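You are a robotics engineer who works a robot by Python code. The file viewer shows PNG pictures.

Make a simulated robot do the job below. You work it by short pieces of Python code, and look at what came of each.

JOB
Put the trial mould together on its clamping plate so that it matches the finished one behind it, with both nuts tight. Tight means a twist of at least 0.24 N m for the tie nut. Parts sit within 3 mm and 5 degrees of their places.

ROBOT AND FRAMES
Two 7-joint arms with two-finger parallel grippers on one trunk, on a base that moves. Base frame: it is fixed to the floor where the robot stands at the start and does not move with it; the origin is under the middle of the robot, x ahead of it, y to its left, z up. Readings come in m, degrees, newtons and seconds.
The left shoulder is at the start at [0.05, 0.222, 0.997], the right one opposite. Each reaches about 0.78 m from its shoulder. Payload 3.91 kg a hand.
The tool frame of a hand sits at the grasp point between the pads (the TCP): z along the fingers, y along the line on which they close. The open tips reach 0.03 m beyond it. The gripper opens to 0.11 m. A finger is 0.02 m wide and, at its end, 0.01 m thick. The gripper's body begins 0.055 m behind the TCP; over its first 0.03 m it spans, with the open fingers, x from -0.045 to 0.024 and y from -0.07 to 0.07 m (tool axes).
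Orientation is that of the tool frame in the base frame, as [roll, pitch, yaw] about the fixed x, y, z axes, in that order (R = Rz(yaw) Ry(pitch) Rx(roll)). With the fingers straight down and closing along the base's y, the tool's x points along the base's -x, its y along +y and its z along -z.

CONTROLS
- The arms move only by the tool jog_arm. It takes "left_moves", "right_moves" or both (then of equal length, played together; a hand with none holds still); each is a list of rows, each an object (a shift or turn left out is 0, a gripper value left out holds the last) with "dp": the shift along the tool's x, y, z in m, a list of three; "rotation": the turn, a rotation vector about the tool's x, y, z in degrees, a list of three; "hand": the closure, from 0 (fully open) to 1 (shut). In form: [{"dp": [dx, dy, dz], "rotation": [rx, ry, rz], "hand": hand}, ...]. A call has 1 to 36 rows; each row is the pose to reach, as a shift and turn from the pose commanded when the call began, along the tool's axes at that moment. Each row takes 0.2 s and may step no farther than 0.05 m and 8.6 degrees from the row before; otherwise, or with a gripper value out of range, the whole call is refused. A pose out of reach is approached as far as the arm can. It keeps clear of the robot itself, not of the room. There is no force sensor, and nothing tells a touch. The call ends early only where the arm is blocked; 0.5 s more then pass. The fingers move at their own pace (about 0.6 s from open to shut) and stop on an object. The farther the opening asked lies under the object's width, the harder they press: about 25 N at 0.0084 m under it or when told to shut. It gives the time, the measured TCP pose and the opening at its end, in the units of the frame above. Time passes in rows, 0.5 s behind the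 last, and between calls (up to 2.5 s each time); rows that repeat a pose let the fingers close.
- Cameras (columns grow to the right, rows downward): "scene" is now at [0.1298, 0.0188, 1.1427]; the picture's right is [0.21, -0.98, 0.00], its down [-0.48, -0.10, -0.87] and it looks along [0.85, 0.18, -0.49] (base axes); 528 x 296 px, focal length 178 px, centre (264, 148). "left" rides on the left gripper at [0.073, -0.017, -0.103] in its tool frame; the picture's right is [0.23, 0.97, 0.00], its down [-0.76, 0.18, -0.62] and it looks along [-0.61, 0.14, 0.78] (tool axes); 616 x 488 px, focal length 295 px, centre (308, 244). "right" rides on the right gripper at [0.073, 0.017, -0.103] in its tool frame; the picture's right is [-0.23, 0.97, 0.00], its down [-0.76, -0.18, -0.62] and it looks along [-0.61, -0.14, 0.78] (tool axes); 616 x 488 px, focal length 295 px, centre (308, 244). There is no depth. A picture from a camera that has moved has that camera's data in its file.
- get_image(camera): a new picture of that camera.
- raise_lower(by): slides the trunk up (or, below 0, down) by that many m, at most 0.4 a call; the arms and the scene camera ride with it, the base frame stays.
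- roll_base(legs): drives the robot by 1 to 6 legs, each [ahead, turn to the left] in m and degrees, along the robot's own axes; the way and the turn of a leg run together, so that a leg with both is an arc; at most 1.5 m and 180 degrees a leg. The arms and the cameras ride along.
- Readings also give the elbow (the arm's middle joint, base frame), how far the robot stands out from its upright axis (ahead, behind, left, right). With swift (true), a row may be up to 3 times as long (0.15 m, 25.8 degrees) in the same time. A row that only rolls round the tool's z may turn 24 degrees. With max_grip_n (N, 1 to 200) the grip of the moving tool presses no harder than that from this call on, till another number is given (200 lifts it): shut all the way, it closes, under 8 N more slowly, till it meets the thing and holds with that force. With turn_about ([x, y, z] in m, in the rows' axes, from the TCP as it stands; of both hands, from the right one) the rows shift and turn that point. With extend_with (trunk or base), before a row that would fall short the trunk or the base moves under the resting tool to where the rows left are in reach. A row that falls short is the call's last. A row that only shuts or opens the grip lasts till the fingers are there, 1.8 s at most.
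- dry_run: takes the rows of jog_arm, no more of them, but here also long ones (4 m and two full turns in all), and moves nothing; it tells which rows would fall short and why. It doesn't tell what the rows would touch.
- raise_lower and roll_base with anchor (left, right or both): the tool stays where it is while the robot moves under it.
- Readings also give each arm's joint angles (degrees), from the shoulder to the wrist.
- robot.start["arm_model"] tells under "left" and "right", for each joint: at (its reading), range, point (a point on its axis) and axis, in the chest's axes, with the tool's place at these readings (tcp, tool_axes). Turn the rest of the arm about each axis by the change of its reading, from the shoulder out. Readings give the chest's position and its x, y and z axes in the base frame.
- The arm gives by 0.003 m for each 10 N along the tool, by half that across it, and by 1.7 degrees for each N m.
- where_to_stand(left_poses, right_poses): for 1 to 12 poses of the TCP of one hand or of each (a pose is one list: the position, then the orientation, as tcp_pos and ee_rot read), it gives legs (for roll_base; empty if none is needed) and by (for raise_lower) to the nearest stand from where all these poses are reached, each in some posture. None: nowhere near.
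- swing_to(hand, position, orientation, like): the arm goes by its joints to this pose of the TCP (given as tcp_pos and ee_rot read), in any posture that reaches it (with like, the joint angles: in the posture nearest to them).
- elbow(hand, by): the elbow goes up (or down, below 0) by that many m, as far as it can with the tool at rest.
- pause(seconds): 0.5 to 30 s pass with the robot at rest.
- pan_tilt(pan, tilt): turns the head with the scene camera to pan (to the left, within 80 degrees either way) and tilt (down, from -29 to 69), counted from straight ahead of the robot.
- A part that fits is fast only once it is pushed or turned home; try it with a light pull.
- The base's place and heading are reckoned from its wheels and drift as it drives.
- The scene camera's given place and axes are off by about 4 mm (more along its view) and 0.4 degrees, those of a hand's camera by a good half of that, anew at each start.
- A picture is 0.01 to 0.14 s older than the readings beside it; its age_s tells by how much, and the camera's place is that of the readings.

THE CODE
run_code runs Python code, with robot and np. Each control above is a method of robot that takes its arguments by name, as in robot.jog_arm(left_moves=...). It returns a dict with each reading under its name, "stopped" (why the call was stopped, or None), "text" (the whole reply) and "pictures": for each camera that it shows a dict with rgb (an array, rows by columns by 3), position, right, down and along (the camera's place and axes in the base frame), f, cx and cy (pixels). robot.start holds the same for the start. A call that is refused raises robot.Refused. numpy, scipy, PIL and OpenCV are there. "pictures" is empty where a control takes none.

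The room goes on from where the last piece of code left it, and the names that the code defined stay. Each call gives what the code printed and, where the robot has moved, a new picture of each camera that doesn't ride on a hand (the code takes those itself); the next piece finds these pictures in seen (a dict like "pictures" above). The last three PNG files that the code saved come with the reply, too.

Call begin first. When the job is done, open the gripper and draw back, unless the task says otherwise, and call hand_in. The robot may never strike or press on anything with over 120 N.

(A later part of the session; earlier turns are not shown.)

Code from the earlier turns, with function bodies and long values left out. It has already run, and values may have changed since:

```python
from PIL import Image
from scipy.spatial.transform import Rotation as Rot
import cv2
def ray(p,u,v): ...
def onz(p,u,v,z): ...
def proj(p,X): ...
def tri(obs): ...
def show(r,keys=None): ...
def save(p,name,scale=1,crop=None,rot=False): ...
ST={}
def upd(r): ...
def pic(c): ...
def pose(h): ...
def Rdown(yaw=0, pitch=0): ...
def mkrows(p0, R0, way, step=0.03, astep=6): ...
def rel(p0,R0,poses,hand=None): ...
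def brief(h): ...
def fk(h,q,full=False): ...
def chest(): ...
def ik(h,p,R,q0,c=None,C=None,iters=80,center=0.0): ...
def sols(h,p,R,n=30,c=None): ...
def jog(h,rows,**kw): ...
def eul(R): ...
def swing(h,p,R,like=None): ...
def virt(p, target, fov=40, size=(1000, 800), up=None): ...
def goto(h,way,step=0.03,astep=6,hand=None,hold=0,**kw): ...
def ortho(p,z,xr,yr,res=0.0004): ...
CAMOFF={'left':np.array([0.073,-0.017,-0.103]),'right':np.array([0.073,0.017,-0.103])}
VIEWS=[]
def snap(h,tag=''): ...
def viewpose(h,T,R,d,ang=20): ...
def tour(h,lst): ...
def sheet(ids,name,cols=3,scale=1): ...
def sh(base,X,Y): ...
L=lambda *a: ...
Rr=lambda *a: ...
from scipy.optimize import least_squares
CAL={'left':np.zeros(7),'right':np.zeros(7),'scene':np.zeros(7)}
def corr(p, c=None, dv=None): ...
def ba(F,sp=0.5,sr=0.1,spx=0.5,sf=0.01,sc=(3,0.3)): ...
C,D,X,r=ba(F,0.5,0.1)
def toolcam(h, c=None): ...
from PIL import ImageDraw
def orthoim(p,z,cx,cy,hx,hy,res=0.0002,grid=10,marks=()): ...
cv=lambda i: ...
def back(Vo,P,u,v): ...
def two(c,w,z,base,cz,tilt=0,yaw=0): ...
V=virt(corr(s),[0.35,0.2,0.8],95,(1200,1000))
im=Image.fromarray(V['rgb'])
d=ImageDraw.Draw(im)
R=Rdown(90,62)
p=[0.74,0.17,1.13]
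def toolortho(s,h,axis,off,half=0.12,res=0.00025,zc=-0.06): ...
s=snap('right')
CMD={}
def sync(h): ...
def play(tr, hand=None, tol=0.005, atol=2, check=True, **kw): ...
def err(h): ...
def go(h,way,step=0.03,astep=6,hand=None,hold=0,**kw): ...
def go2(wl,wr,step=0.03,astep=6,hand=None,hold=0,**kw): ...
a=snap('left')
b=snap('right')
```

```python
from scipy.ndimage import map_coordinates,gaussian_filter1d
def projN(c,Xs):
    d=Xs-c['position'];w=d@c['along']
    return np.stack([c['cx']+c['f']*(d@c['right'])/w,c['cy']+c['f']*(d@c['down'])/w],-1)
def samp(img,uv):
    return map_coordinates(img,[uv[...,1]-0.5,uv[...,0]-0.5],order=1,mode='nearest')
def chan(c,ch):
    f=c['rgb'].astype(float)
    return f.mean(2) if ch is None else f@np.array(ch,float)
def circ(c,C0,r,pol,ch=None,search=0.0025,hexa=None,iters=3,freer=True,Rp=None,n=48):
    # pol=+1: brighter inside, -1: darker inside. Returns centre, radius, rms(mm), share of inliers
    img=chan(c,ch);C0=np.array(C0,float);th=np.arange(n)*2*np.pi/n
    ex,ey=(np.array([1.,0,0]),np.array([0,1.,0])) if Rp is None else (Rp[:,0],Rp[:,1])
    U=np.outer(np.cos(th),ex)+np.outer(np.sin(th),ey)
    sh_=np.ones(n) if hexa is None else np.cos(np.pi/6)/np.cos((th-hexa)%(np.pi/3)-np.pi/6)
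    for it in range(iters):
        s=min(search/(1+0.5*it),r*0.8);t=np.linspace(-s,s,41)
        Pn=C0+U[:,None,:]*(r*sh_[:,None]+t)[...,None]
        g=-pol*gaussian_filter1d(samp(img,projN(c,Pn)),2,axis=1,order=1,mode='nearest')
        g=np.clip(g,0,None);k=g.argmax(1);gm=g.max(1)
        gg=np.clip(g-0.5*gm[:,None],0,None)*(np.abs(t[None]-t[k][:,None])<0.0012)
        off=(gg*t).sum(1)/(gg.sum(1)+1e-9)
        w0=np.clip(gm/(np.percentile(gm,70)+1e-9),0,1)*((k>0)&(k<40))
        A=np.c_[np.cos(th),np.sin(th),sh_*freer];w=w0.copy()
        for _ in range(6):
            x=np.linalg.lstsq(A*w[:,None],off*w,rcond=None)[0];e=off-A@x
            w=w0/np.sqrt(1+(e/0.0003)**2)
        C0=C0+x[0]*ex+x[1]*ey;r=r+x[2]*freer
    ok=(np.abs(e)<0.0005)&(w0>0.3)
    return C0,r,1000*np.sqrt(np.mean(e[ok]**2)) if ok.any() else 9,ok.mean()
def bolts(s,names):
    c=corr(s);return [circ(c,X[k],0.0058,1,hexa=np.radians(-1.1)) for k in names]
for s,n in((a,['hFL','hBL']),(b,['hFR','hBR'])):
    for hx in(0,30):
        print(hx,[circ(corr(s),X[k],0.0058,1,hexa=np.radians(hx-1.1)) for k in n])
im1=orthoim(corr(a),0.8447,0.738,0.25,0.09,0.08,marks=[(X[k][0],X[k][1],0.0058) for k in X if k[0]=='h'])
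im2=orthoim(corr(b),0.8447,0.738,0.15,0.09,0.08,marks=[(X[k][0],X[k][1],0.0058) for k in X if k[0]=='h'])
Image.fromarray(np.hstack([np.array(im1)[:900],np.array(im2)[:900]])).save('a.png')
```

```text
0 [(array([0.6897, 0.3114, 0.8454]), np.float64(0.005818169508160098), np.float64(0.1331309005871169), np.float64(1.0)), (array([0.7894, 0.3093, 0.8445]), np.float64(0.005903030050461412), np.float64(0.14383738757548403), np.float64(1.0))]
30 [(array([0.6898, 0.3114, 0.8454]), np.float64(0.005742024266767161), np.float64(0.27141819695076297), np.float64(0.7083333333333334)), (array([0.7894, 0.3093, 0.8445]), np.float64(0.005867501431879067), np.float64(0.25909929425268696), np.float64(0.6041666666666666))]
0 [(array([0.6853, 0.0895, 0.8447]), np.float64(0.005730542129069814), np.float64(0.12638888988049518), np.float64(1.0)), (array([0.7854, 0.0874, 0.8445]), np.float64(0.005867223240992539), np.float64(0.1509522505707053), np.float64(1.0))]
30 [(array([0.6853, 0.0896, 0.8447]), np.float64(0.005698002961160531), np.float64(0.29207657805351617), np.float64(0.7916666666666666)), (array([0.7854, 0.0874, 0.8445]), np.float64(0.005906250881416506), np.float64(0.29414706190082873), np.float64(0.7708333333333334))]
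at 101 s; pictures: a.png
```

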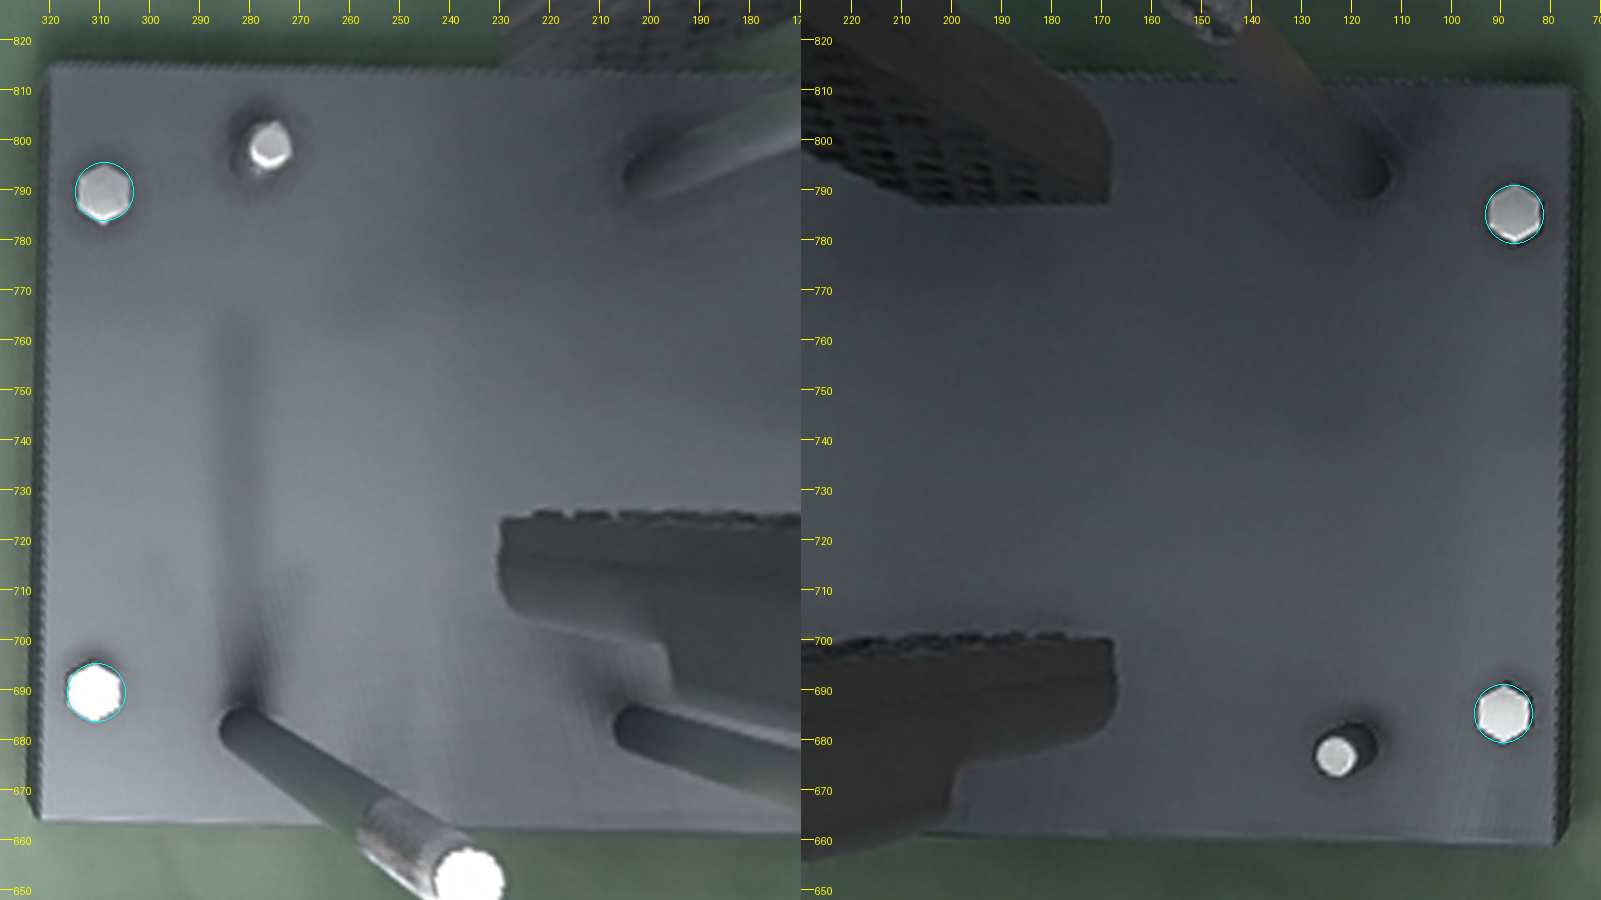

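```python
def shift2(dl,dr=None,**kw):
    dr=dl if dr is None else dr
    return go2([(CMD['left'][0]+np.array(dl),CMD['left'][1])],[(CMD['right'][0]+np.array(dr),CMD['right'][1])],**kw)
def rep():
    out=[]
    for h,n in(('left',['hFL','hBL']),('right',['hFR','hBR'])):
        s=snap(h);VIEWS.pop();v=np.mean([o[0]-X[k] for o,k in zip(bolts(s,n),n)],0)*1000
        out.append(f"{h} err {err(h)[0]} {err(h)[1]} vis {np.round(v[:2],2)}")
    print(' | '.join(out),ST['chest position'])
rep()
for d in[[0,0,0],[1,0,0],[1,0,0],[1,0,0],[-1,0,0],[-1,0,0],[-1,0,0],[0,1,0],[0,1,0],[0,-1,0],[0,-1,0],[0,0,1],[0,0,1],[0,0,-2],[20,0,0],[-20,0,0],[0,20,0],[0,-20,0],[0,0,30],[0,0,-30]]:
    shift2(np.array(d)/1000,hold=1);print(d,end=' ');rep()
```

```text
left err [-1.8  0.  -1. ] [ 0.1 -0.5 -0.1] vis [0.01 0.4 ] | right err [ 2.   1.3 -0.8] [-0.3 -0.1  0.5] vis [0.19 0.05] [0.3016, 0.1786, 1.0958]
[0, 0, 0] left err [-1.9  0.1 -0.7] [ 0.1 -0.5 -0.1] vis [-0.01  0.38] | right err [ 2.   1.2 -0.6] [-0.3 -0.1  0.5] vis [0.21 0.02] [0.3015, 0.1786, 1.0958]
[1, 0, 0] left err [-0.3  0.6 -0.2] [ 0.2 -0.5 -0.1] vis [-0.79  0.61] | right err [ 0.4  0.5 -0.7] [-0.3 -0.1  0.5] vis [0.63 0.5 ] [0.3014, 0.1782, 1.0964]
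[1, 0, 0] left err [-0.1  0.7 -0.5] [ 0.1 -0.5 -0.1] vis [0.3  0.38] | right err [ 1.4 -0.9  0.8] [-0.3 -0.1  0.5] vis [0.77 1.11] [0.3015, 0.1782, 1.0963]
[1, 0, 0] left err [-0.8 -0.1 -0.4] [ 0.1 -0.5 -0.1] vis [-0.59  0.24] | right err [ 0.9 -1.  -1.1] [-0.3 -0.1  0.5] vis [1.31 0.1 ] [0.3014, 0.1782, 1.0963]
[-1, 0, 0] left err [-0.9 -0.4 -1.2] [ 0.1 -0.5 -0.1] vis [-1.12  0.26] | right err [ 1.4 -0.6 -1.5] [-0.3 -0.1  0.5] vis [0.08 1.58] [0.3013, 0.1782, 1.0963]
[-1, 0, 0] left err [ 0.2 -0.3 -1. ] [ 0.1 -0.5 -0.1] vis [-1.13  0.29] | right err [ 0.6  0.5 -0.6] [-0.3 -0.1  0.5] vis [ 0.53 -0.87] [0.3014, 0.1782, 1.0963]
[-1, 0, 0] left err [-1.4  0.5 -1.1] [ 0.1 -0.5 -0.1] vis [0.27 0.6 ] | right err [ 1.7  0.6 -0.5] [-0.3 -0.1  0.5] vis [ 0.46 -0.92] [0.3014, 0.1782, 1.0963]
[0, 1, 0] left err [-0.1 -0.4  0.9] [ 0.1 -0.6 -0.1] vis [-1.2   0.65] | right err [ 0.7  0.2 -0.3] [-0.3 -0.1  0.5] vis [0.31 0.72] [0.3014, 0.1782, 1.0963]
[0, 1, 0] left err [0.2 0.4 3.1] [ 0.1 -0.5 -0.1] vis [-1.75  0.68] | right err [ 1.3  0.7 -0.1] [-0.3 -0.1  0.5] vis [ 0.81 -0.09] [0.3014, 0.1782, 1.0963]
[0, -1, 0] left err [-1.2  0.   0.9] [ 0.1 -0.5 -0.1] vis [-0.12  0.26] | right err [ 0.2  0.8 -1.1] [-0.3 -0.1  0.5] vis [1.05 0.12] [0.3014, 0.1781, 1.0963]
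[0, -1, 0] left err [-0.9 -0.2  0.5] [ 0.1 -0.5 -0.1] vis [-0.83  1.42] | right err [ 2.1 -0.1 -0.6] [-0.3 -0.1  0.5] vis [ 0.22 -1.75] [0.3015, 0.1781, 1.0963]
[0, 0, 1] left err [-0.7 -0.2  0.1] [ 0.1 -0.5 -0.1] vis [-0.16  0.93] | right err [ 0.8 -1.2 -0.3] [-0.3 -0.1  0.5] vis [0.31 1.1 ] [0.3014, 0.1782, 1.0963]
[0, 0, 1] left err [-0.4  0.5 -0.2] [ 0.1 -0.6 -0.1] vis [-0.31  0.96] | right err [ 0.8  0.6 -0.3] [-0.3 -0.1  0.5] vis [0.77 0.52] [0.3014, 0.1782, 1.0963]
[0, 0, -2] left err [-0.4  0.   0. ] [ 0.1 -0.5 -0.1] vis [-0.57  0.52] | right err [2.5 1.3 0.8] [-0.3 -0.1  0.5] vis [0.56 0.26] [0.3014, 0.1782, 1.0963]
[20, 0, 0] left err [-0.7 -0.7  1.2] [ 0.1 -0.5 -0.1] vis [0.11 0.29] | right err [ 1.2 -0.5 -1.7] [-0.3 -0.1  0.5] vis [-1.13  0.72] [0.3011, 0.1782, 1.0968]
[-20, 0, 0] left err [-1.4  0.5  0.7] [ 0.1 -0.6 -0.1] vis [-0.09  0.11] | right err [ 1.6 -1.5 -0.4] [-0.3 -0.2  0.5] vis [ 0.83 -0.29] [0.3016, 0.1782, 1.0968]
[0, 20, 0] left err [-1.8  0.3  1. ] [ 0.1 -0.5 -0.1] vis [-0.5   0.47] | right err [ 1.9 -0.7 -1.1] [-0.3 -0.1  0.5] vis [ 1.19 -0.36] [0.3014, 0.1781, 1.0969]
[0, -20, 0] left err [0.3 0.6 0.1] [ 0.1 -0.5 -0.1] vis [-0.03  0.12] | right err [ 2.1 -0.2 -0.5] [-0.3 -0.1  0.5] vis [1.4  1.02] [0.3006, 0.1786, 1.0963]
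[0, 0, 30] left err [-0.9 -0.4  0.8] [ 0.1 -0.5 -0.1] vis [0.05 0.16] | right err [ 1.3 -0.2  0.6] [-0.3 -0.1  0.5] vis [1.36 0.65] [0.3005, 0.1776, 1.097]
[0, 0, -30] left err [-0.2 -1.8 -0.3] [ 0.1 -0.5 -0.1] vis [0.48 0.04] | right err [ 1.  -0.2 -1.2] [-0.3 -0.1  0.5] vis [1.3  1.56] [0.3004, 0.1776, 1.0971]
at 114 s; pictures: scene
```

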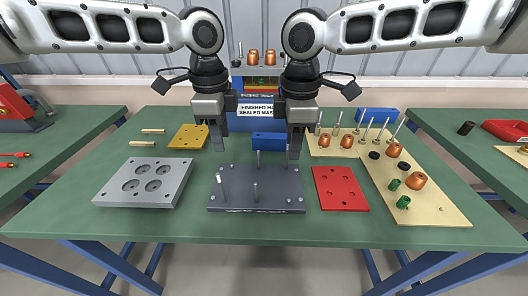

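```python
def tcam(h):
    tc=toolcam(h);M=np.array([tc['right'],tc['down'],tc['along']]).T;U,_,Vt=np.linalg.svd(M);return tc['position'],U@Vt
TC={h:tcam(h) for h in('left','right')}
def camat(s,p,R):
    o,M=TC[s['hand']];M=R.as_matrix()@M;q=dict(s);q.update(position=p+R.apply(o),right=M[:,0],down=M[:,1],along=M[:,2],f=295.3);return q
def rep():
    out=[]
    for h,n in(('left',['hFL','hBL']),('right',['hFR','hBR'])):
        s=snap(h);VIEWS.pop();c=camat(s,CMD[h][0],pose(h)[1] if 0 else RF[h]);bb=[circ(c,X[k],0.0058,1,hexa=np.radians(-1.1))[0] for k in n]
        v=np.mean([o-X[k] for o,k in zip(bb,n)],0)*1000;sc=np.linalg.norm(bb[0]-bb[1])*1000
        ce=(np.array(s['position'])-CMD[h][0]-RF[h].apply(CAMOFF[h]))*1000
        out.append(f"{h} err {err(h)[0]} camerr {np.round(ce,1)} vis {np.round(v[:2],2)} {sc:.2f}")
    print(' | '.join(out))
RF={h:pose(h)[1] for h in('left','right')}
rep()
for d in[[1,0,0],[1,0,0],[-1,0,0],[-1,0,0],[0,1,0],[0,1,0],[0,-1,0],[0,-1,0],[0,0,1],[0,0,1],[0,0,-2],[20,0,0],[-20,0,0],[0,20,0],[0,-20,0],[0,0,30],[0,0,-30]]:
    shift2(np.array(d)/1000,hold=1);print(d,end=' ');rep()
```

```text
left err [-0.2 -1.8 -0.3] camerr [ 1.1 -1.3  1.1] vis [-0.58  1.38] 100.01 | right err [ 1.  -0.2 -1.2] camerr [ 1.7  1.3 -0.1] vis [-0.28  0.75] 100.60
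[1, 0, 0] left err [-1.1 -1.8 -0.3] camerr [ 0.3 -1.4  1.1] vis [0.28 1.35] 99.98 | right err [1.6 0.3 0.6] camerr [0.6 0.  0.7] vis [-0.78  0.63] 100.09
[1, 0, 0] left err [-1.  -1.   0.5] camerr [-0.9 -1.3  0.6] vis [0.14 1.36] 99.87 | right err [-0.3  0.5  0.4] camerr [1.7 1.1 1.1] vis [-0.95  0.7 ] 100.11
[-1, 0, 0] left err [-1.6  0.1  1.3] camerr [ 0.1 -0.6  0. ] vis [0.42 0.43] 100.04 | right err [0.5 0.6 0.3] camerr [2.6 1.1 1.1] vis [-1.72  0.53] 100.10
[-1, 0, 0] left err [-0.9  1.7  0.8] camerr [-1.1 -0.2  0.4] vis [0.45 0.44] 99.95 | right err [ 1.8  0.4 -1.2] camerr [ 1.7 -0.4 -0.5] vis [-0.63  0.75] 100.53
[0, 1, 0] left err [ 0.7 -0.2  0.5] camerr [ 1.2 -0.1  0.9] vis [0.35 0.58] 100.00 | right err [ 1.8 -0.6 -0.9] camerr [ 1.7 -1.3 -0.3] vis [-0.71  1.72] 100.38
[0, 1, 0] left err [-2.4  0.2  1. ] camerr [-0.5 -0.2  1.3] vis [0.38 0.53] 99.99 | right err [ 2.  -0.2 -1.3] camerr [ 2.9 -0.8 -0.8] vis [-1.36  1.29] 100.43
[0, -1, 0] left err [-1.5 -0.2  0.6] camerr [-0.5 -0.6  1.2] vis [0.45 0.57] 99.97 | right err [ 1.9 -0.1 -1.1] camerr [ 2.  -0.5  0.7] vis [-1.29  1.3 ] 100.46
[0, -1, 0] left err [-0.7  0.  -0.2] camerr [-0.4 -1.5  0.8] vis [0.39 0.55] 99.85 | right err [ 1.8 -0.1  0.5] camerr [ 1.8 -0.8 -1.1] vis [-1.36  1.2 ] 100.42
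[0, 0, 1] left err [-0.8 -0.9  1.3] camerr [-0.1 -0.9  1.2] vis [0.45 0.58] 99.99 | right err [ 1.9 -0.2 -0.3] camerr [ 1.7 -1.8 -1.2] vis [-1.3  1.3] 100.38
[0, 0, 1] left err [-0.7 -0.5 -0.1] camerr [-0.2 -0.6  0.8] vis [0.33 0.6 ] 99.95 | right err [ 0.3 -0.4 -1. ] camerr [ 2.6 -0.7  0.3] vis [-1.23  1.2 ] 100.43
[0, 0, -2] left err [-0.2 -0.2 -0.8] camerr [ 0.1 -1.1  0.4] vis [0.27 0.61] 100.00 | right err [ 2.   0.6 -1.3] camerr [ 2.   0.1 -1.3] vis [-1.55  1.2 ] 100.30
[20, 0, 0] left err [-0.8 -0.3 -0.7] camerr [ 0.7 -0.1  0.4] vis [-0.01 -0.05] 99.95 | right err [ 0.4 -0.5 -1.3] camerr [ 1.5  0.1 -0.2] vis [-0.6   0.99] 100.35
[-20, 0, 0] left err [-2.7  1.  -1.2] camerr [-1.3  0.9  0.3] vis [ 1.81 -0.41] 100.54 | right err [ 1.2  0.4 -1.8] camerr [ 1.8  0.8 -1.7] vis [-0.95  0.42] 100.88
[0, 20, 0] left err [-0.7  1.2  0.9] camerr [-0.4  0.4 -0.7] vis [0.28 0.22] 100.02 | right err [ 0.8 -0.5 -3.1] camerr [ 1.8 -0.7 -1.1] vis [-0.41  1.49] 101.03
[0, -20, 0] left err [-1.6 -1.9  0.7] camerr [-0.7 -0.9  1.7] vis [0.72 1.2 ] 100.08 | right err [ 1.9 -1.5 -0.5] camerr [ 1.9 -1.8 -0.3] vis [-1.81  1.72] 100.18
[0, 0, 30] left err [-0.8  1.2 -0.1] camerr [-0.8 -0.6  1.1] vis [0.9  0.28] 99.89 | right err [ 0.7  0.9 -0.5] camerr [ 1.2  1.2 -0.6] vis [-1.11  1.01] 100.45
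[0, 0, -30] left err [-1.1  0.6 -1.8] camerr [-1.6  0.2 -0.5] vis [ 0.98 -1.19] 100.37 | right err [ 2.1 -0.1 -0.9] camerr [ 3.8 -0.2 -0.7] vis [-1.98  1.48] 100.54
at 125 s; pictures: scene
```

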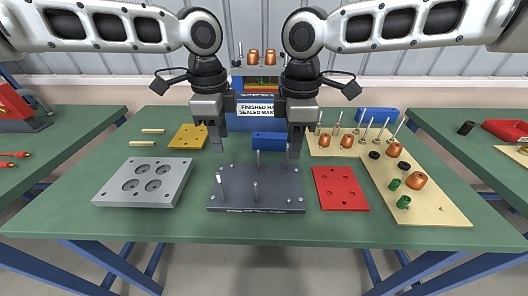

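```python
SPEC={}
for k in X:
    if k[0]=='h': SPEC[k]=dict(r=0.0058,pol=1,hexa=np.radians(-1.1))
    elif k[0]=='g': SPEC[k]=dict(r=0.0055,pol=-1)
    elif k in('yF','yB'): SPEC[k]=dict(r=0.0055,pol=-1,ch=[.5,.5,0])
    elif k[0]=='y': SPEC[k]=dict(r=0.0045,pol=-1,ch=[.5,.5,0])
    elif k in('rF','rB'): SPEC[k]=dict(r=0.0055,pol=-1,ch=[1,0,0])
    elif k[0]=='r': SPEC[k]=dict(r=0.0075,pol=-1,ch=[1,0,0])
    elif k[0]=='b': SPEC[k]=dict(r=0.0055,pol=-1,ch=[0,0,1])
    elif k[0]=='c': SPEC[k]=dict(r=0.0045,pol=-1,ch=[1,0,0])
def autoobs(ids):
    G={};rad={}
    for i in ids:
        c=cv(i)
        for k,sp in SPEC.items():
            if (X[k]-c['position'])@c['along']<0.05 or np.linalg.norm(X[k]-c['position'])>0.45: continue
            u,v=proj(c,X[k])
            if not(10<u<606 and 10<v<330): continue
            Cc,r,rms,inl=circ(c,X[k],**sp)
            if inl>0.85 and rms<0.25 and abs(r-sp['r'])<0.0006 and np.linalg.norm(Cc-X[k])<0.0025:
                G.setdefault(k,[]).append((VIEWS[i],*proj(c,Cc)));rad.setdefault(k,[]).append(r*1000)
    print({k:(len(v),round(np.mean(v),2)) for k,v in rad.items()})
    return {k:v for k,v in G.items() if len(v)>1}
ids=[v['id'] for v in VIEWS];print(len(ids))
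G=autoobs(ids)
C2,D2,X2,r=ba(G,0.55,0.06,spx=0.15);print(C2)
print(np.round(np.array(list(D2.values())),2))
for k,v in X2.items(): print(k,np.round(v*1000,1),np.round((v-X[k])*1000,1))
cov=np.linalg.inv(r.jac.T@r.jac);print(np.sqrt(np.diag(cov))[:14])
```

```text
23
{'gFL': (2, np.float64(5.43)), 'gFR': (5, np.float64(5.39)), 'gBR': (6, np.float64(5.38)), 'gFM': (3, np.float64(5.36)), 'gBM': (4, np.float64(5.33)), 'yF': (5, np.float64(5.34)), 'hFL': (6, np.float64(5.85)), 'gBL': (3, np.float64(5.3)), 'yFL': (4, np.float64(4.5)), 'hBL': (8, np.float64(5.94)), 'yB': (2, np.float64(5.32)), 'yFR': (4, np.float64(4.61)), 'yBR': (2, np.float64(4.56)), 'yBL': (2, np.float64(4.49)), 'hBR': (11, np.float64(5.96)), 'rB': (8, np.float64(5.37)), 'rBL': (9, np.float64(7.36)), 'rBR': (6, np.float64(7.36)), 'b1L': (6, np.float64(5.36)), 'b1R': (6, np.float64(5.31)), 'hFR': (9, np.float64(5.82)), 'rFL': (6, np.float64(7.42)), 'rF': (4, np.float64(5.46)), 'rFR': (4, np.float64(7.45)), 'c4': (2, np.float64(4.51)), 'c1': (4, np.float64(4.54)), 'c2': (4, np.float64(4.53)), 'c3': (4, np.float64(4.49))}
rms px 0.13739466018365112 cost 155.38579224146508
{'left': array([-2.8173, -1.5527,  2.5558, -0.113 ,  0.2518, -0.0728,  0.0001]), 'right': array([-1.253 ,  0.2854, -3.1284, -0.2496,  0.2564,  0.1904, -0.0003])}
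[[ 0.11  1.    0.33  0.04 -0.13  0.02]
 [-1.15 -0.23  0.15  0.13  0.05 -0.09]
 [ 0.06  0.74  0.7   0.33 -0.1   0.01]
 [ 0.04 -0.35 -0.03  0.03  0.02  0.24]
 [-0.13  0.64  0.17  0.05 -0.03  0.06]
 [ 0.44 -0.2  -0.12  0.16  0.04 -0.02]
 [-0.08 -0.06 -0.75  0.14  0.09 -0.17]
 [-0.01 -0.08 -1.41 -0.03  0.    0.01]
 [ 0.51  0.09 -0.21  0.05 -0.03  0.01]
 [ 0.05  0.04  0.01 -0.02 -0.02  0.  ]
 [-0.14  0.78  1.95  0.09 -0.01 -0.05]
 [-0.65 -0.28 -0.03  0.09  0.05 -0.02]
 [-0.47  0.48  1.06  0.04  0.03  0.13]
 [ 0.5   0.17 -0.25  0.03  0.01  0.03]
 [-0.26  0.05 -0.61  0.    0.03  0.07]
 [-0.18 -0.35 -0.88  0.01  0.03 -0.01]
 [-0.71 -0.47  0.04 -0.03  0.06 -0.06]
 [ 0.12 -0.58 -0.03 -0.04 -0.02 -0.04]
 [-1.05  0.99 -0.32  0.23  0.06 -0.08]
 [-0.81  0.46 -0.22  0.06  0.17  0.02]
 [ 0.17  0.46  0.7   0.05 -0.06  0.01]]
gFL [688.7 584.8 853.7] [ 0.7  4.2 -4.4]
gFR [683.5 421.5 859.6] [-0.9  1.3  0.3]
gBR [799.1 419.  859.8] [-0.6  1.5 -0.3]
gFM [687.2 501.3 860.1] [-0.7  1.7  1. ]
gBM [798.5 498.7 860.7] [-1.2  0.6  1. ]
yF [905.2 456.8 845.6] [-1.2  1.1  1.3]
hFL [689.3 312.6 844.1] [-0.1  1.8 -1.3]
gBL [801.9 578.1 861.4] [-1.5  0.7  1.2]
yFL [933.3 486.1 846. ] [-1.5  1.1  0.4]
hBL [789.1 310.6 844.2] [-0.5  1.4 -0.3]
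yB [1016.5  454.9  845.4] [-1.8  1.3  0.6]
yFR [935.2 428.7 840.6] [ 2.1  3.7 -4.8]
yBR [987.7 425.5 845.8] [-1.6  1.3  0.4]
yBL [989.  485.1 845.9] [-1.9  0.7  1.7]
hBR [785.   88.2 842.3] [-0.1  0.9 -2.2]
rB [795.1 -22.6 829.5] [ 0.2  0.2 -3.9]
rBL [767.2   8.1 829.8] [-0.1  0.  -3.9]
rBR [766.4 -52.2 829.4] [-0.2 -0.2 -4.2]
b1L [915.4 204.9 874.5] [-0.1  0.5 -2.4]
b1R [907.8  88.8 874.1] [ 0.4  1.  -3. ]
hFR [684.7  90.4 842.2] [-0.6  0.9 -2.5]
rFL [711.    9.1 829.8] [-0.7  0.9 -3.3]
rF [682.4 -20.6 829.7] [-0.5  0.5 -2.8]
rFR [710.  -51.2 829.6] [-1.   0.3 -3. ]
c4 [ 743.  -233.2  865.3] [-3.   0.5 -1.9]
c1 [925.2 -29.  864.7] [ 0.5  1.4 -4.5]
c2 [ 919.8 -107.   864.5] [ 1.4 -0.5 -4.9]
c3 [ 871.9 -243.9  864.9] [ 0.7 -1.7 -4.4]
[0.3578 0.8319 0.8184 0.0674 0.0624 0.0579 0.01   0.398  0.8369 0.8489 0.0655 0.0614 0.0555 0.01  ]
at 125 s; pictures: none, as the robot has not moved
```

```python
A=np.mean([VIEWS[i]['rgb'].astype(float) for i in (0,3,4)],0);
for h,i in(('left',3),('right',14)):
    im=VIEWS[i]['rgb'].astype(float);im=(255*(im/255)**0.6).astype('u1')
    if h=='right': im=im[:,::-1]
    Image.fromarray(im[130:420]).resize((616*3,290*3),Image.BICUBIC).save(h+'.png')
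```

```text
at 125 s; pictures: left.png, right.png
```

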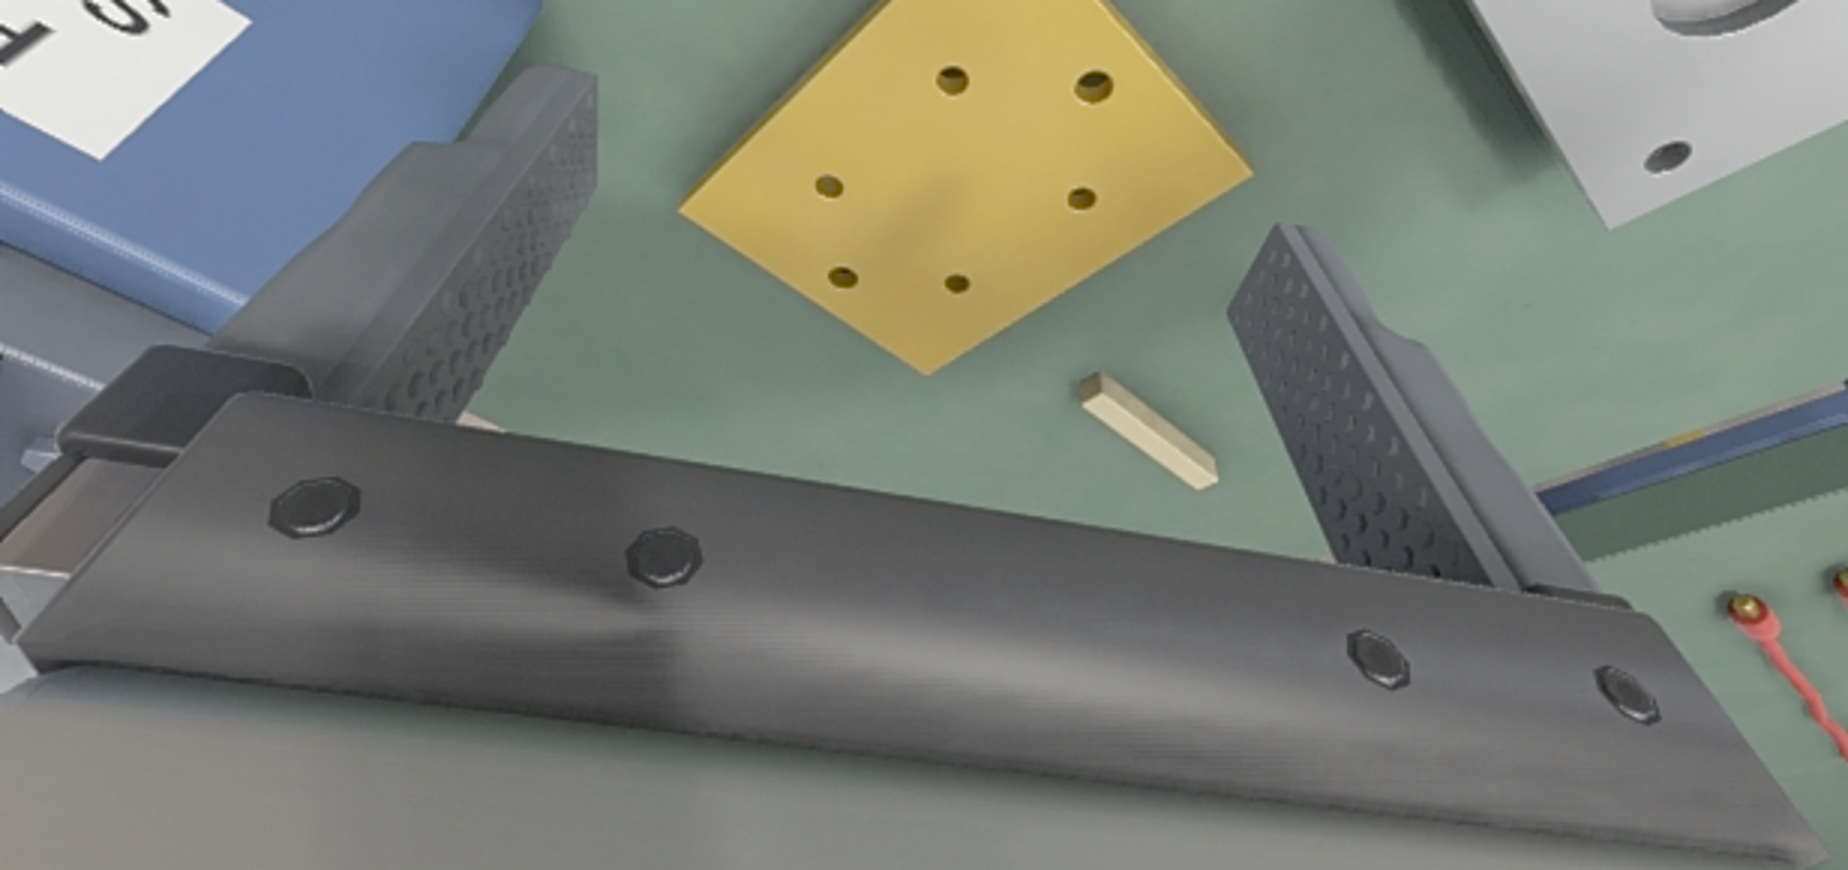

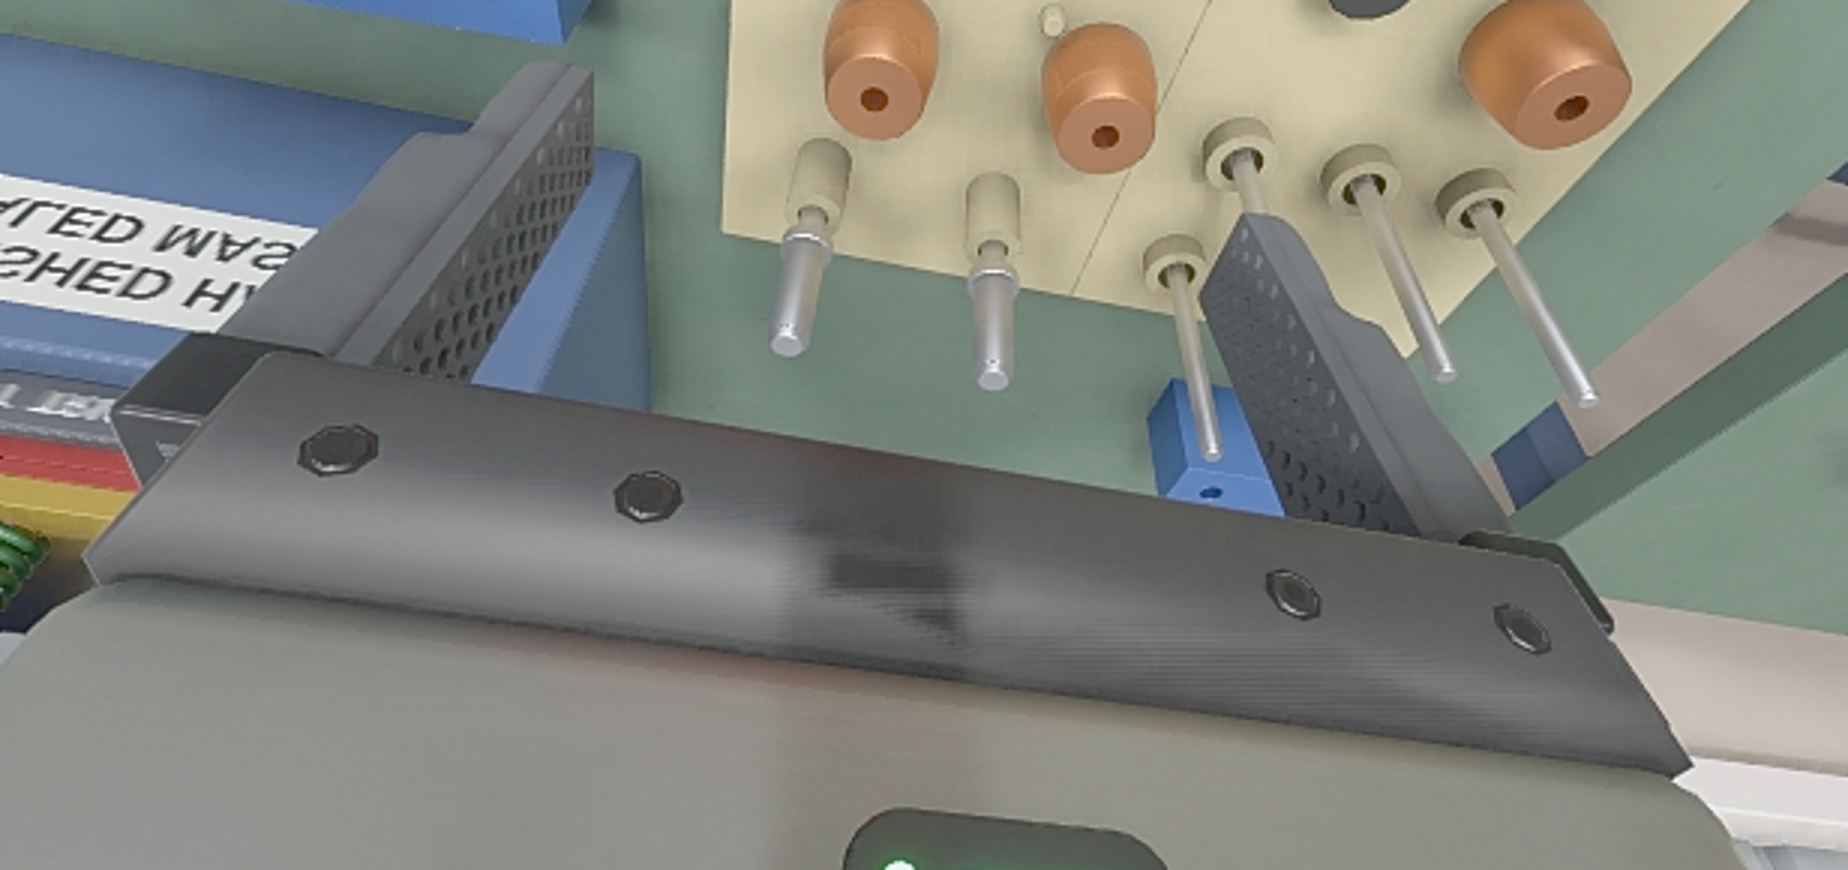

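```python
GF={'left':dict(b=[(314,508),(664,557),(1378,659),(1627,695)],f=[(597,76),(597,187),(1280,224),(1228,314)],gap=0.1097),
    'right':dict(b=[(338,449),(648,496),(1293,594),(1522,628)],f=[(594,71),(593,177),(1245,213),(1201,297)],gap=0.1106)}
NOM={}
for h in('left','right'):
    s=1 if h=='left' else -1
    vs=[v for v in VIEWS if v['hand']==h]
    o=np.mean([v['R'].inv().apply(v['position']-v['tcp']) for v in vs],0)
    M=np.mean([v['R'].inv().as_matrix()@np.array([v['right'],v['down'],v['along']]).T for v in vs],0)
    U,_,Vt=np.linalg.svd(M);M=U@Vt;print(h,o,M.T)
    NOM[h]=dict(position=np.array([0.0727,-0.017*s,-0.1035]),right=M[:,0],down=M[:,1],along=M[:,2],f=295.3,cx=308,cy=244,hand=h)
MODEL={'h':{'hFL':(-50,111),'hBL':(50,111),'hFR':(-50,-111),'hBR':(50,-111)},
       'g':{'gFL':(-58,80),'gBL':(58,80),'gFR':(-58,-80),'gBR':(58,-80),'gFM':(-56,0),'gBM':(56,0)},
       'y':{'yF':(-56,0),'yB':(56,0),'yFL':(-28,30),'yBL':(28,30),'yFR':(-28,-30),'yBR':(28,-30)},
       'r':{'rF':(-56,0),'rB':(56,0),'rFL':(-28,30),'rBL':(28,30),'rFR':(-28,-30),'rBR':(28,-30)}}
def mpts(g,par):
    c,s=np.cos(np.radians(par[3])),np.sin(np.radians(par[3]))
    return {k:np.array([par[0]+c*x-s*y,par[1]+s*x+c*y,par[2]])/1000 for k,(x,y) in MODEL[g].items()}
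def ba2(G,sp=0.55,sr=0.07,spx=0.15,so=1.0):
    free=[k for k in G if k[0] not in MODEL];vid=sorted({o[0]['id'] for k in G for o in G[k]})
    obs={v:[(k,o[1],o[2]) for k in G for o in G[k] if o[0]['id']==v] for v in vid}
    m0=[[*(np.mean([X[k] for k in MODEL[g]],0)*1000),-1] for g in MODEL]
    x0=np.r_[np.zeros(12),np.zeros(3),[23,-66,24,46,10,0,30],np.ravel(m0),np.zeros(6*len(vid)),np.concatenate([X[k]*1000 for k in free])]
    def unp(x):
        C={'left':np.r_[x[:6],0],'right':np.r_[x[6:12],0]};off=x[12:15];g=x[15:22];m=x[22:38].reshape(4,4)
        Dv=x[38:38+6*len(vid)].reshape(-1,6);P=dict(zip(free,x[38+6*len(vid):].reshape(-1,3)/1000))
        for gg,par in zip(MODEL,m): P.update(mpts(gg,par))
        return C,off,g,m,Dv,P
    def res(x,raw=False):
        C,off,g,m,Dv,P=unp(x);out=[];o2=[]
        for j,v in enumerate(vid):
            h=VIEWS[v]['hand'];q=corr(VIEWS[v],C[h],Dv[j]+np.r_[off*(1 if h=='left' else -1),0,0,0])
            out.append((projN(q,np.array([P[o[0]] for o in obs[v]]))-np.array([o[1:] for o in obs[v]])).ravel())
        for h in GF:
            s=1 if h=='left' else -1;q=corr(NOM[h],C[h]);hy=GF[h]['gap']*500+g[5]
            pts=np.array([[g[0],y*s,g[1]] for y in(-g[3],-g[2],g[2],g[3])]+[[sx*g[4],sy*hy*s,g[6]] for sy in(-1,1) for sx in(1,-1)])/1000
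            uv=np.array(GF[h]['b']+GF[h]['f'])/3+[0,130]
            if h=='right': uv[:,0]=616-uv[:,0]
            o2.append((projN(q,pts)-uv).ravel())
        out=np.concatenate(out);o2=np.concatenate(o2)
        if raw: return out,o2
        s=np.array([3]*3+[0.3]*3)
        return np.r_[out/spx,o2/0.4,C['left'][:6]/s,C['right'][:6]/s,off/so,(g[4:]-[10,0,30])/[0.4,0.5,0.7],(g[0]-23)/2,(Dv/np.array([sp]*3+[sr]*3)).ravel()]
    r=least_squares(res,x0,loss='soft_l1',f_scale=2,max_nfev=40)
    C,off,g,m,Dv,P=unp(r.x);a,b=res(r.x,True);print('rms',np.sqrt(np.mean(a**2)),np.round(b,1),r.cost)
    print(C,'\noff',off,'\ngrip',g,'\n',m);print('sd',np.sqrt(np.diag(np.linalg.inv(r.jac.T@r.jac)))[:38])
    return C,off,dict(zip(vid,Dv)),P,dict(zip(MODEL,m))
C3,off3,D3,X3,M3=ba2(G)
print(np.round(np.array(list(D3.values())),2));print({k:np.round(v*1000,1) for k,v in X3.items() if k[0] not in MODEL})
```

```text
left [ 0.0728 -0.0171 -0.1039] [[ 0.2274  0.9738 -0.0002]
 [-0.7619  0.1778 -0.6229]
 [-0.6065  0.1418  0.7823]]
right [ 0.0725  0.0166 -0.1035] [[-0.2279  0.9737 -0.0005]
 [-0.7616 -0.1786 -0.623 ]
 [-0.6067 -0.1416  0.7822]]
rms 0.0517651937103334 [-0.1 -0.3 -0.   0.1  0.   0.2  0.   0.1  0.4  0.1  0.2  0.  -0.8 -0.  -0.2 -0.3 -0.1 -0.   0.  -0.   0.1 -0.1  0.   0.1  0.6 -0.   0.2 -0.  -0.6
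 -0.2 -0.   0.5] 53.2596105507066
{'left': array([-3.1533, -2.1147,  3.5548, -0.1177,  0.0604, -0.1554,  0.    ]), 'right': array([-0.3359,  0.4003, -3.5863, -0.2784,  0.0961,  0.046 ,  0.    ])} 
off [-0.0999  0.404   0.0396] 
grip [ 22.3331 -63.4856  25.5762  46.6344   9.612    0.8494  29.4637] 
 [[737.1871 199.3375 843.2022  -1.2072]
 [743.6109 499.2756 857.5633  -1.2192]
 [962.7269 454.6761 842.4014  -1.237 ]
 [738.64   -22.1284 831.2942  -0.9247]]
sd [0.1362 0.404  0.5013 0.0416 0.0436 0.0368 0.1277 0.4076 0.5118 0.0479 0.0459 0.0381 0.1889 0.1639 0.1703 0.2848 0.6338 0.153  0.269  0.0847 0.1682
 0.6577 0.2104 0.1683 0.6198 0.0451 0.3091 0.1834 0.6384 0.0524 0.3141 0.2785 0.6716 0.0818 0.2712 0.1775 0.6343 0.0559]
[[ 0.33  0.77  0.38  0.03 -0.03  0.08]
 [-0.58 -0.02 -0.45  0.03  0.04 -0.02]
 [-0.24  0.64  0.48  0.07 -0.02 -0.02]
 [-0.49 -1.1  -0.64 -0.08  0.02  0.05]
 [-0.1   0.07 -0.01  0.   -0.01 -0.  ]
 [ 0.4   0.11  0.2   0.03 -0.02 -0.02]
 [ 0.37  0.01 -0.06  0.02  0.01 -0.08]
 [ 0.01 -0.2  -0.96 -0.1  -0.    0.07]
 [ 0.04 -0.26  0.42  0.01  0.02  0.02]
 [ 0.52 -0.07 -0.28 -0.03 -0.04  0.03]
 [ 0.28  0.49  0.96  0.01  0.   -0.06]
 [-0.32 -0.19 -1.04  0.03  0.03  0.  ]
 [-0.25 -0.03  0.41  0.    0.03  0.05]
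 [ 0.37 -0.23 -0.34  0.05 -0.01 -0.03]
 [-0.35  0.1  -0.36  0.03  0.03  0.06]
 [-0.35 -0.17 -0.33 -0.01  0.04 -0.01]
 [-0.82 -0.12  0.8   0.01  0.01 -0.05]
 [ 0.66 -0.16  0.07 -0.04 -0.04  0.01]
 [ 0.27  0.1  -0.13  0.01 -0.02  0.01]
 [-0.07 -0.18  0.56 -0.04 -0.01 -0.02]
 [ 0.24  0.36  0.18  0.01 -0.03  0.01]]
{'b1L': array([914.9, 203.7, 875.3]), 'b1R': array([907.2,  88. , 875.3]), 'c4': array([ 743.3, -232.8,  867.4]), 'c1': array([923.9, -29.2, 867.1]), 'c2': array([ 918.4, -106.7,  867.2]), 'c3': array([ 870.8, -242.6,  868. ])}
at 125 s; pictures: none, as the robot has not moved
```

```python
CAL.update(C3);D=D3;X.update(X3)
for h in NOM:
    q=corr(NOM[h]);TC[h]=(q['position'],np.array([q['right'],q['down'],q['along']]).T);print(TC[h])
def Rz(a): return Rot.from_euler('z',a,degrees=True)
# world frame W = first frame; FR maps W into the present reading frame
FR=dict(t=np.zeros(3),yaw=0.0)
MC=np.array([M3['h'][0],M3['h'][1],0])/1000;MY=M3['h'][3]
def W(p): return Rz(FR['yaw']).apply(np.array(p,float)-MC)+MC+FR['t']
def Wi(p): return Rz(-FR['yaw']).apply(np.array(p,float)-MC-FR['t'])+MC
def Mw(x,y,z):
    # mould frame (mm; z above the floor) -> reading frame
    return W(MC+Rz(MY).apply([x/1000,y/1000,z/1000]))
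def Mi(p): return Rz(-MY).apply(Wi(p)-MC)*1000
def myaw(): return MY+FR['yaw']
def look(h):
    s=snap(h);c=corr(s);c['R']=Rot.from_matrix(np.array([c['right'],c['down'],c['along']]).T@TC[h][1].T);c['tcp']=c['position']-c['R'].apply(TC[h][0]);return c
def detect(c,P,sp,search=0.0025,rtol=0.0006,mi=0.8):
    if (P-c['position'])@c['along']<0.05: return None
    u,v=proj(c,P)
    if not(8<u<608 and 8<v<335): return None
    Cc,r,rms,inl=circ(c,P,search=search,**sp)
    if inl>mi and rms<0.27 and abs(r-sp['r'])<rtol: return Cc
def boltspec(): return dict(r=0.0059,pol=1,hexa=np.radians(myaw()))
def findbolts(c,search=0.0025):
    out={}
    for k in MODEL['h']:
        P=W(X[k]);best=None
        for d in ([(0,0)] if search<=0.003 else [(0,0)]+[(i*0.004,j*0.004) for i in(-2,-1,0,1,2) for j in(-2,-1,0,1,2)]):
            best=detect(c,P+[d[0],d[1],0],boltspec(),min(search,0.003))
            if best is not None: break
        if best is not None: out[k]=proj(c,best)
    return out
def reframe(cs,search=0.01):
    obs=[(c,findbolts(c,search)) for c in cs];print([list(o[1]) for o in obs]);obs=[o for o in obs if o[1]]
    def res(x):
        out=[]
        for j,(c,b) in enumerate(obs):
            dv=x[4+6*j:10+6*j];q=corr(c,np.zeros(7),dv)
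            for k,uv in b.items(): out+=list((proj(q,Rz(x[3]).apply(X[k]-MC)+MC+x[:3]/1000)-uv)/0.1)
            out+=list(dv/np.array([0.55]*3+[0.05]*3))
        return np.array(out)
    r=least_squares(res,np.r_[FR['t']*1000,FR['yaw'],np.zeros(6*len(obs))],loss='soft_l1',f_scale=2)
    FR['t']=r.x[:3]/1000;FR['yaw']=r.x[3];print('frame',r.x[:4],'cost',round(r.cost,1))
def drive(legs,**kw):
    e={h:(CMD[h][1].inv().apply(pose(h)[0]-CMD[h][0]),) for h in CMD}
    r=upd(robot.roll_base(legs=legs,**kw));print(r['stopped'],ST['robot x, y, heading'],ST['chest position'],ST['chest axes'][0])
    sync('left');sync('right');return r
drive([[0.07,0]])
upd(robot.pause(seconds=2));sync('left');sync('right');print(ST['robot x, y, heading'],ST['chest position'],ST['chest axes'][0])
cs=[]
for dx in(0.02,0,-0.02):
    go2([([0.75+dx,0.28,1.0],Rdown(-90))],[([0.726+dx,0.118,1.0],Rdown(90))],hold=2)
    cs+=[look('left'),look('right')]
reframe(cs)
for h in CMD: brief(h);print(err(h))
```

```text
(array([ 0.0714, -0.0199, -0.0994]), array([[ 0.2301, -0.76  , -0.6078],
       [ 0.9732,  0.1802,  0.1432],
       [ 0.0007, -0.6245,  0.7811]]))
(array([ 0.0746,  0.0171, -0.1066]), array([[-0.2275, -0.7585, -0.6107],
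       [ 0.9738, -0.1787, -0.1408],
       [-0.0023, -0.6268,  0.7792]]))
None [0.3726, 0.179, 0.2] [0.3725, 0.1781, 1.0959] [1.0, 0.0053, -0.0003]
[0.373, 0.179, 0.2] [0.3727, 0.1781, 1.0959] [1.0, 0.0053, 0.0]
[['hFL', 'hBL', 'hBR'], ['hFR', 'hBR'], ['hFL', 'hBL', 'hBR'], ['hFR', 'hBR'], ['hFL', 'hBL', 'hBR'], ['hFR', 'hBR']]
frame [ 0.5369 -0.8157 -0.0887 -0.0314] cost 9.1
left t 130.4 [0.728, 0.2797, 0.9986] [179.9, -0.1, 90.5] gap 0.0436 q [122.6, 33.8, -107.2, 116.5, 114.9, -80.5, -13.6] el [0.6415, 0.5524, 1.2254]
(array([-2. , -0.3, -1.4]), array([ 0.1, -0.1,  0.5]))
right t 130.4 [0.7036, 0.1193, 0.9994] [-179.8, -0.3, -89.7] gap 0.0437 q [123.4, 27.0, -105.5, 117.7, 116.7, -78.0, -6.3] el [0.6553, -0.1617, 1.2422]
(array([-2.4,  1.3, -0.6]), array([-0.3, -0.2,  0.3]))
at 130 s; pictures: scene
```

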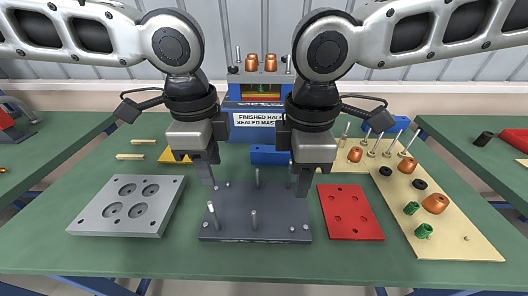

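```python
def trim(h,c=None):
    if c is None: c=look(h);VIEWS.pop()
    CMD[h]=((c['tcp']+pose(h)[0])/2,c['R']);return c
HALF={'r':59,'y':59,'g':98}
def form(Pc,yaw,half,gap,ztcp,off=8,tilt=0):
    # both TCP poses round a plate centre Pc (reading frame)
    out=[]
    for s in(1,-1):
        p=np.array([Pc[0],Pc[1],ztcp])+Rz(yaw).apply([s*off/1000,s*(half+9.8+gap)/1000,0]);out.append((p,Rdown(yaw-90*s,tilt)))
    return out
def goform(f,**kw): return go2([f[0]],[f[1]],**kw)
def platepts(g,P,R): return {k:P+R.apply([x/1000,y/1000,0]) for k,(x,y) in MODEL[g].items()}
def findholes(c,g,P,R,search=0.0025,wide=False):
    out={}
    for k,Q in platepts(g,P,R).items():
        for d in ([(0,0)]+([(i*0.003,j*0.003) for i in(-1,0,1) for j in(-1,0,1)] if wide else [])):
            q=detect(c,Q+[d[0],d[1],0],dict(SPEC[k],Rp=R.as_matrix()),search)
            if q is not None: out[k]=proj(c,q);break
    return out
def fitplate(cs,g,P,R,usebolts=True,level=0.5,sz=5,verbose=True,wide=True):
    obs=[(c,findholes(c,g,P,R,wide=wide),findbolts(c) if usebolts else {}) for c in cs]
    def unp(x): return P+x[:3]/1000,Rot.from_rotvec(np.radians(x[3:6]))*R
    def res(x):
        Pn,Rn=unp(x);pts=platepts(g,Pn,Rn);out=[]
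        for j,(c,hs,b) in enumerate(obs):
            dv=x[6+6*j:12+6*j];q=corr(c,np.zeros(7),dv)
            for k,uv in hs.items(): out+=list((proj(q,pts[k])-uv)/0.15)
            for k,uv in b.items(): out+=list((proj(q,W(X[k]))-uv)/0.15)
            out+=list(dv/np.array([0.7]*3+[0.05]*3))
        n=Rn.apply([0,0,1]);out+=[np.degrees(n[0])/level,np.degrees(n[1])/level,x[2]/sz,x[0]/20,x[1]/20,x[5]/10]
        return np.array(out)
    r=least_squares(res,np.zeros(6+6*len(cs)),loss='soft_l1',f_scale=2);Pn,Rn=unp(r.x)
    cams=[]
    for j,c in enumerate(cs):
        dv=r.x[6+6*j:12+6*j];q=corr(c,np.zeros(7),dv);q['R']=Rot.from_rotvec(np.radians(dv[3:]))*c['R'];q['tcp']=q['position']-q['R'].apply(TC[c['hand']][0]);cams.append(q)
    if verbose: print('plate',np.round(Pn*1000,1),np.round(Rn.as_euler('xyz',degrees=True),2),'cost',round(r.cost,1),[(list(o[1]),list(o[2])) for o in obs],'camshift',np.round(r.x[6:].reshape(-1,6)[:,:3],1).tolist())
    return Pn,Rn,cams
def both(name='a',scale=2,extra=None):
    cs=[look('left'),look('right')];sheet([c['id'] for c in cs],name,1,scale);return cs
Pr=W(M3['r'][:3]/1000);Rr_=Rz(M3['r'][3]+FR['yaw']);yr=M3['r'][3]+FR['yaw']
f=form(Pr,yr,59,5,1.0)
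p0,R0=CMD['left'];print(robot.dry_run(left_moves=rel(p0,R0,mkrows(p0,R0,[f[0],form(Pr,yr,59,5,0.85)[0]])))['text'])
goform(f)
goform(form(Pr,yr,59,5,0.895),hold=1)
for h in CMD: trim(h)
goform(form(Pr,yr,59,5,0.89),hold=1)
cs=both();Pr,Rr_,cams=fitplate(cs,'r',Pr,Rr_,level=0.01,sz=0.3)
for h in CMD: brief(h);print(err(h))
```

```text
left hand would fall short: row 4, 5, 6, 7, 8, 9, 10, 11, 12, 13, 14 (row 4: the arm would meet the other arm; short by 0.02 m and 0.0 degrees; the last pose is in reach with the trunk moved by 0.1 m; with extend_with the robot looks for a place from which the rows are in reach)
plate [739.1 -22.9 831.2] [ 0.    0.   -0.96] cost 3.5 [([], ['hFR', 'hBR']), ([], [])] camshift [[1.0, -1.3, -1.0], [-0.0, -0.0, -0.0]]
left t 134.6 [0.7494, 0.0518, 0.8905] [180.0, 0.1, 88.7] gap 0.0436 q [106.7, -12.1, -110.9, 78.5, 111.9, -70.4, -7.7] el [0.7007, 0.3245, 1.1684]
(array([1.1, 1.1, 0.5]), array([-0.1 ,  0.  , -0.34]))
right t 134.6 [0.7285, -0.0962, 0.8902] [-179.9, -0.1, -91.1] gap 0.0437 q [116.7, 67.3, -123.7, 124.3, 93.2, -77.1, -34.8] el [0.5455, -0.31, 1.1443]
(array([-1.3,  0.4,  0.2]), array([-0.1 , -0.1 , -0.14]))
at 135 s; pictures: scene, a.png
```

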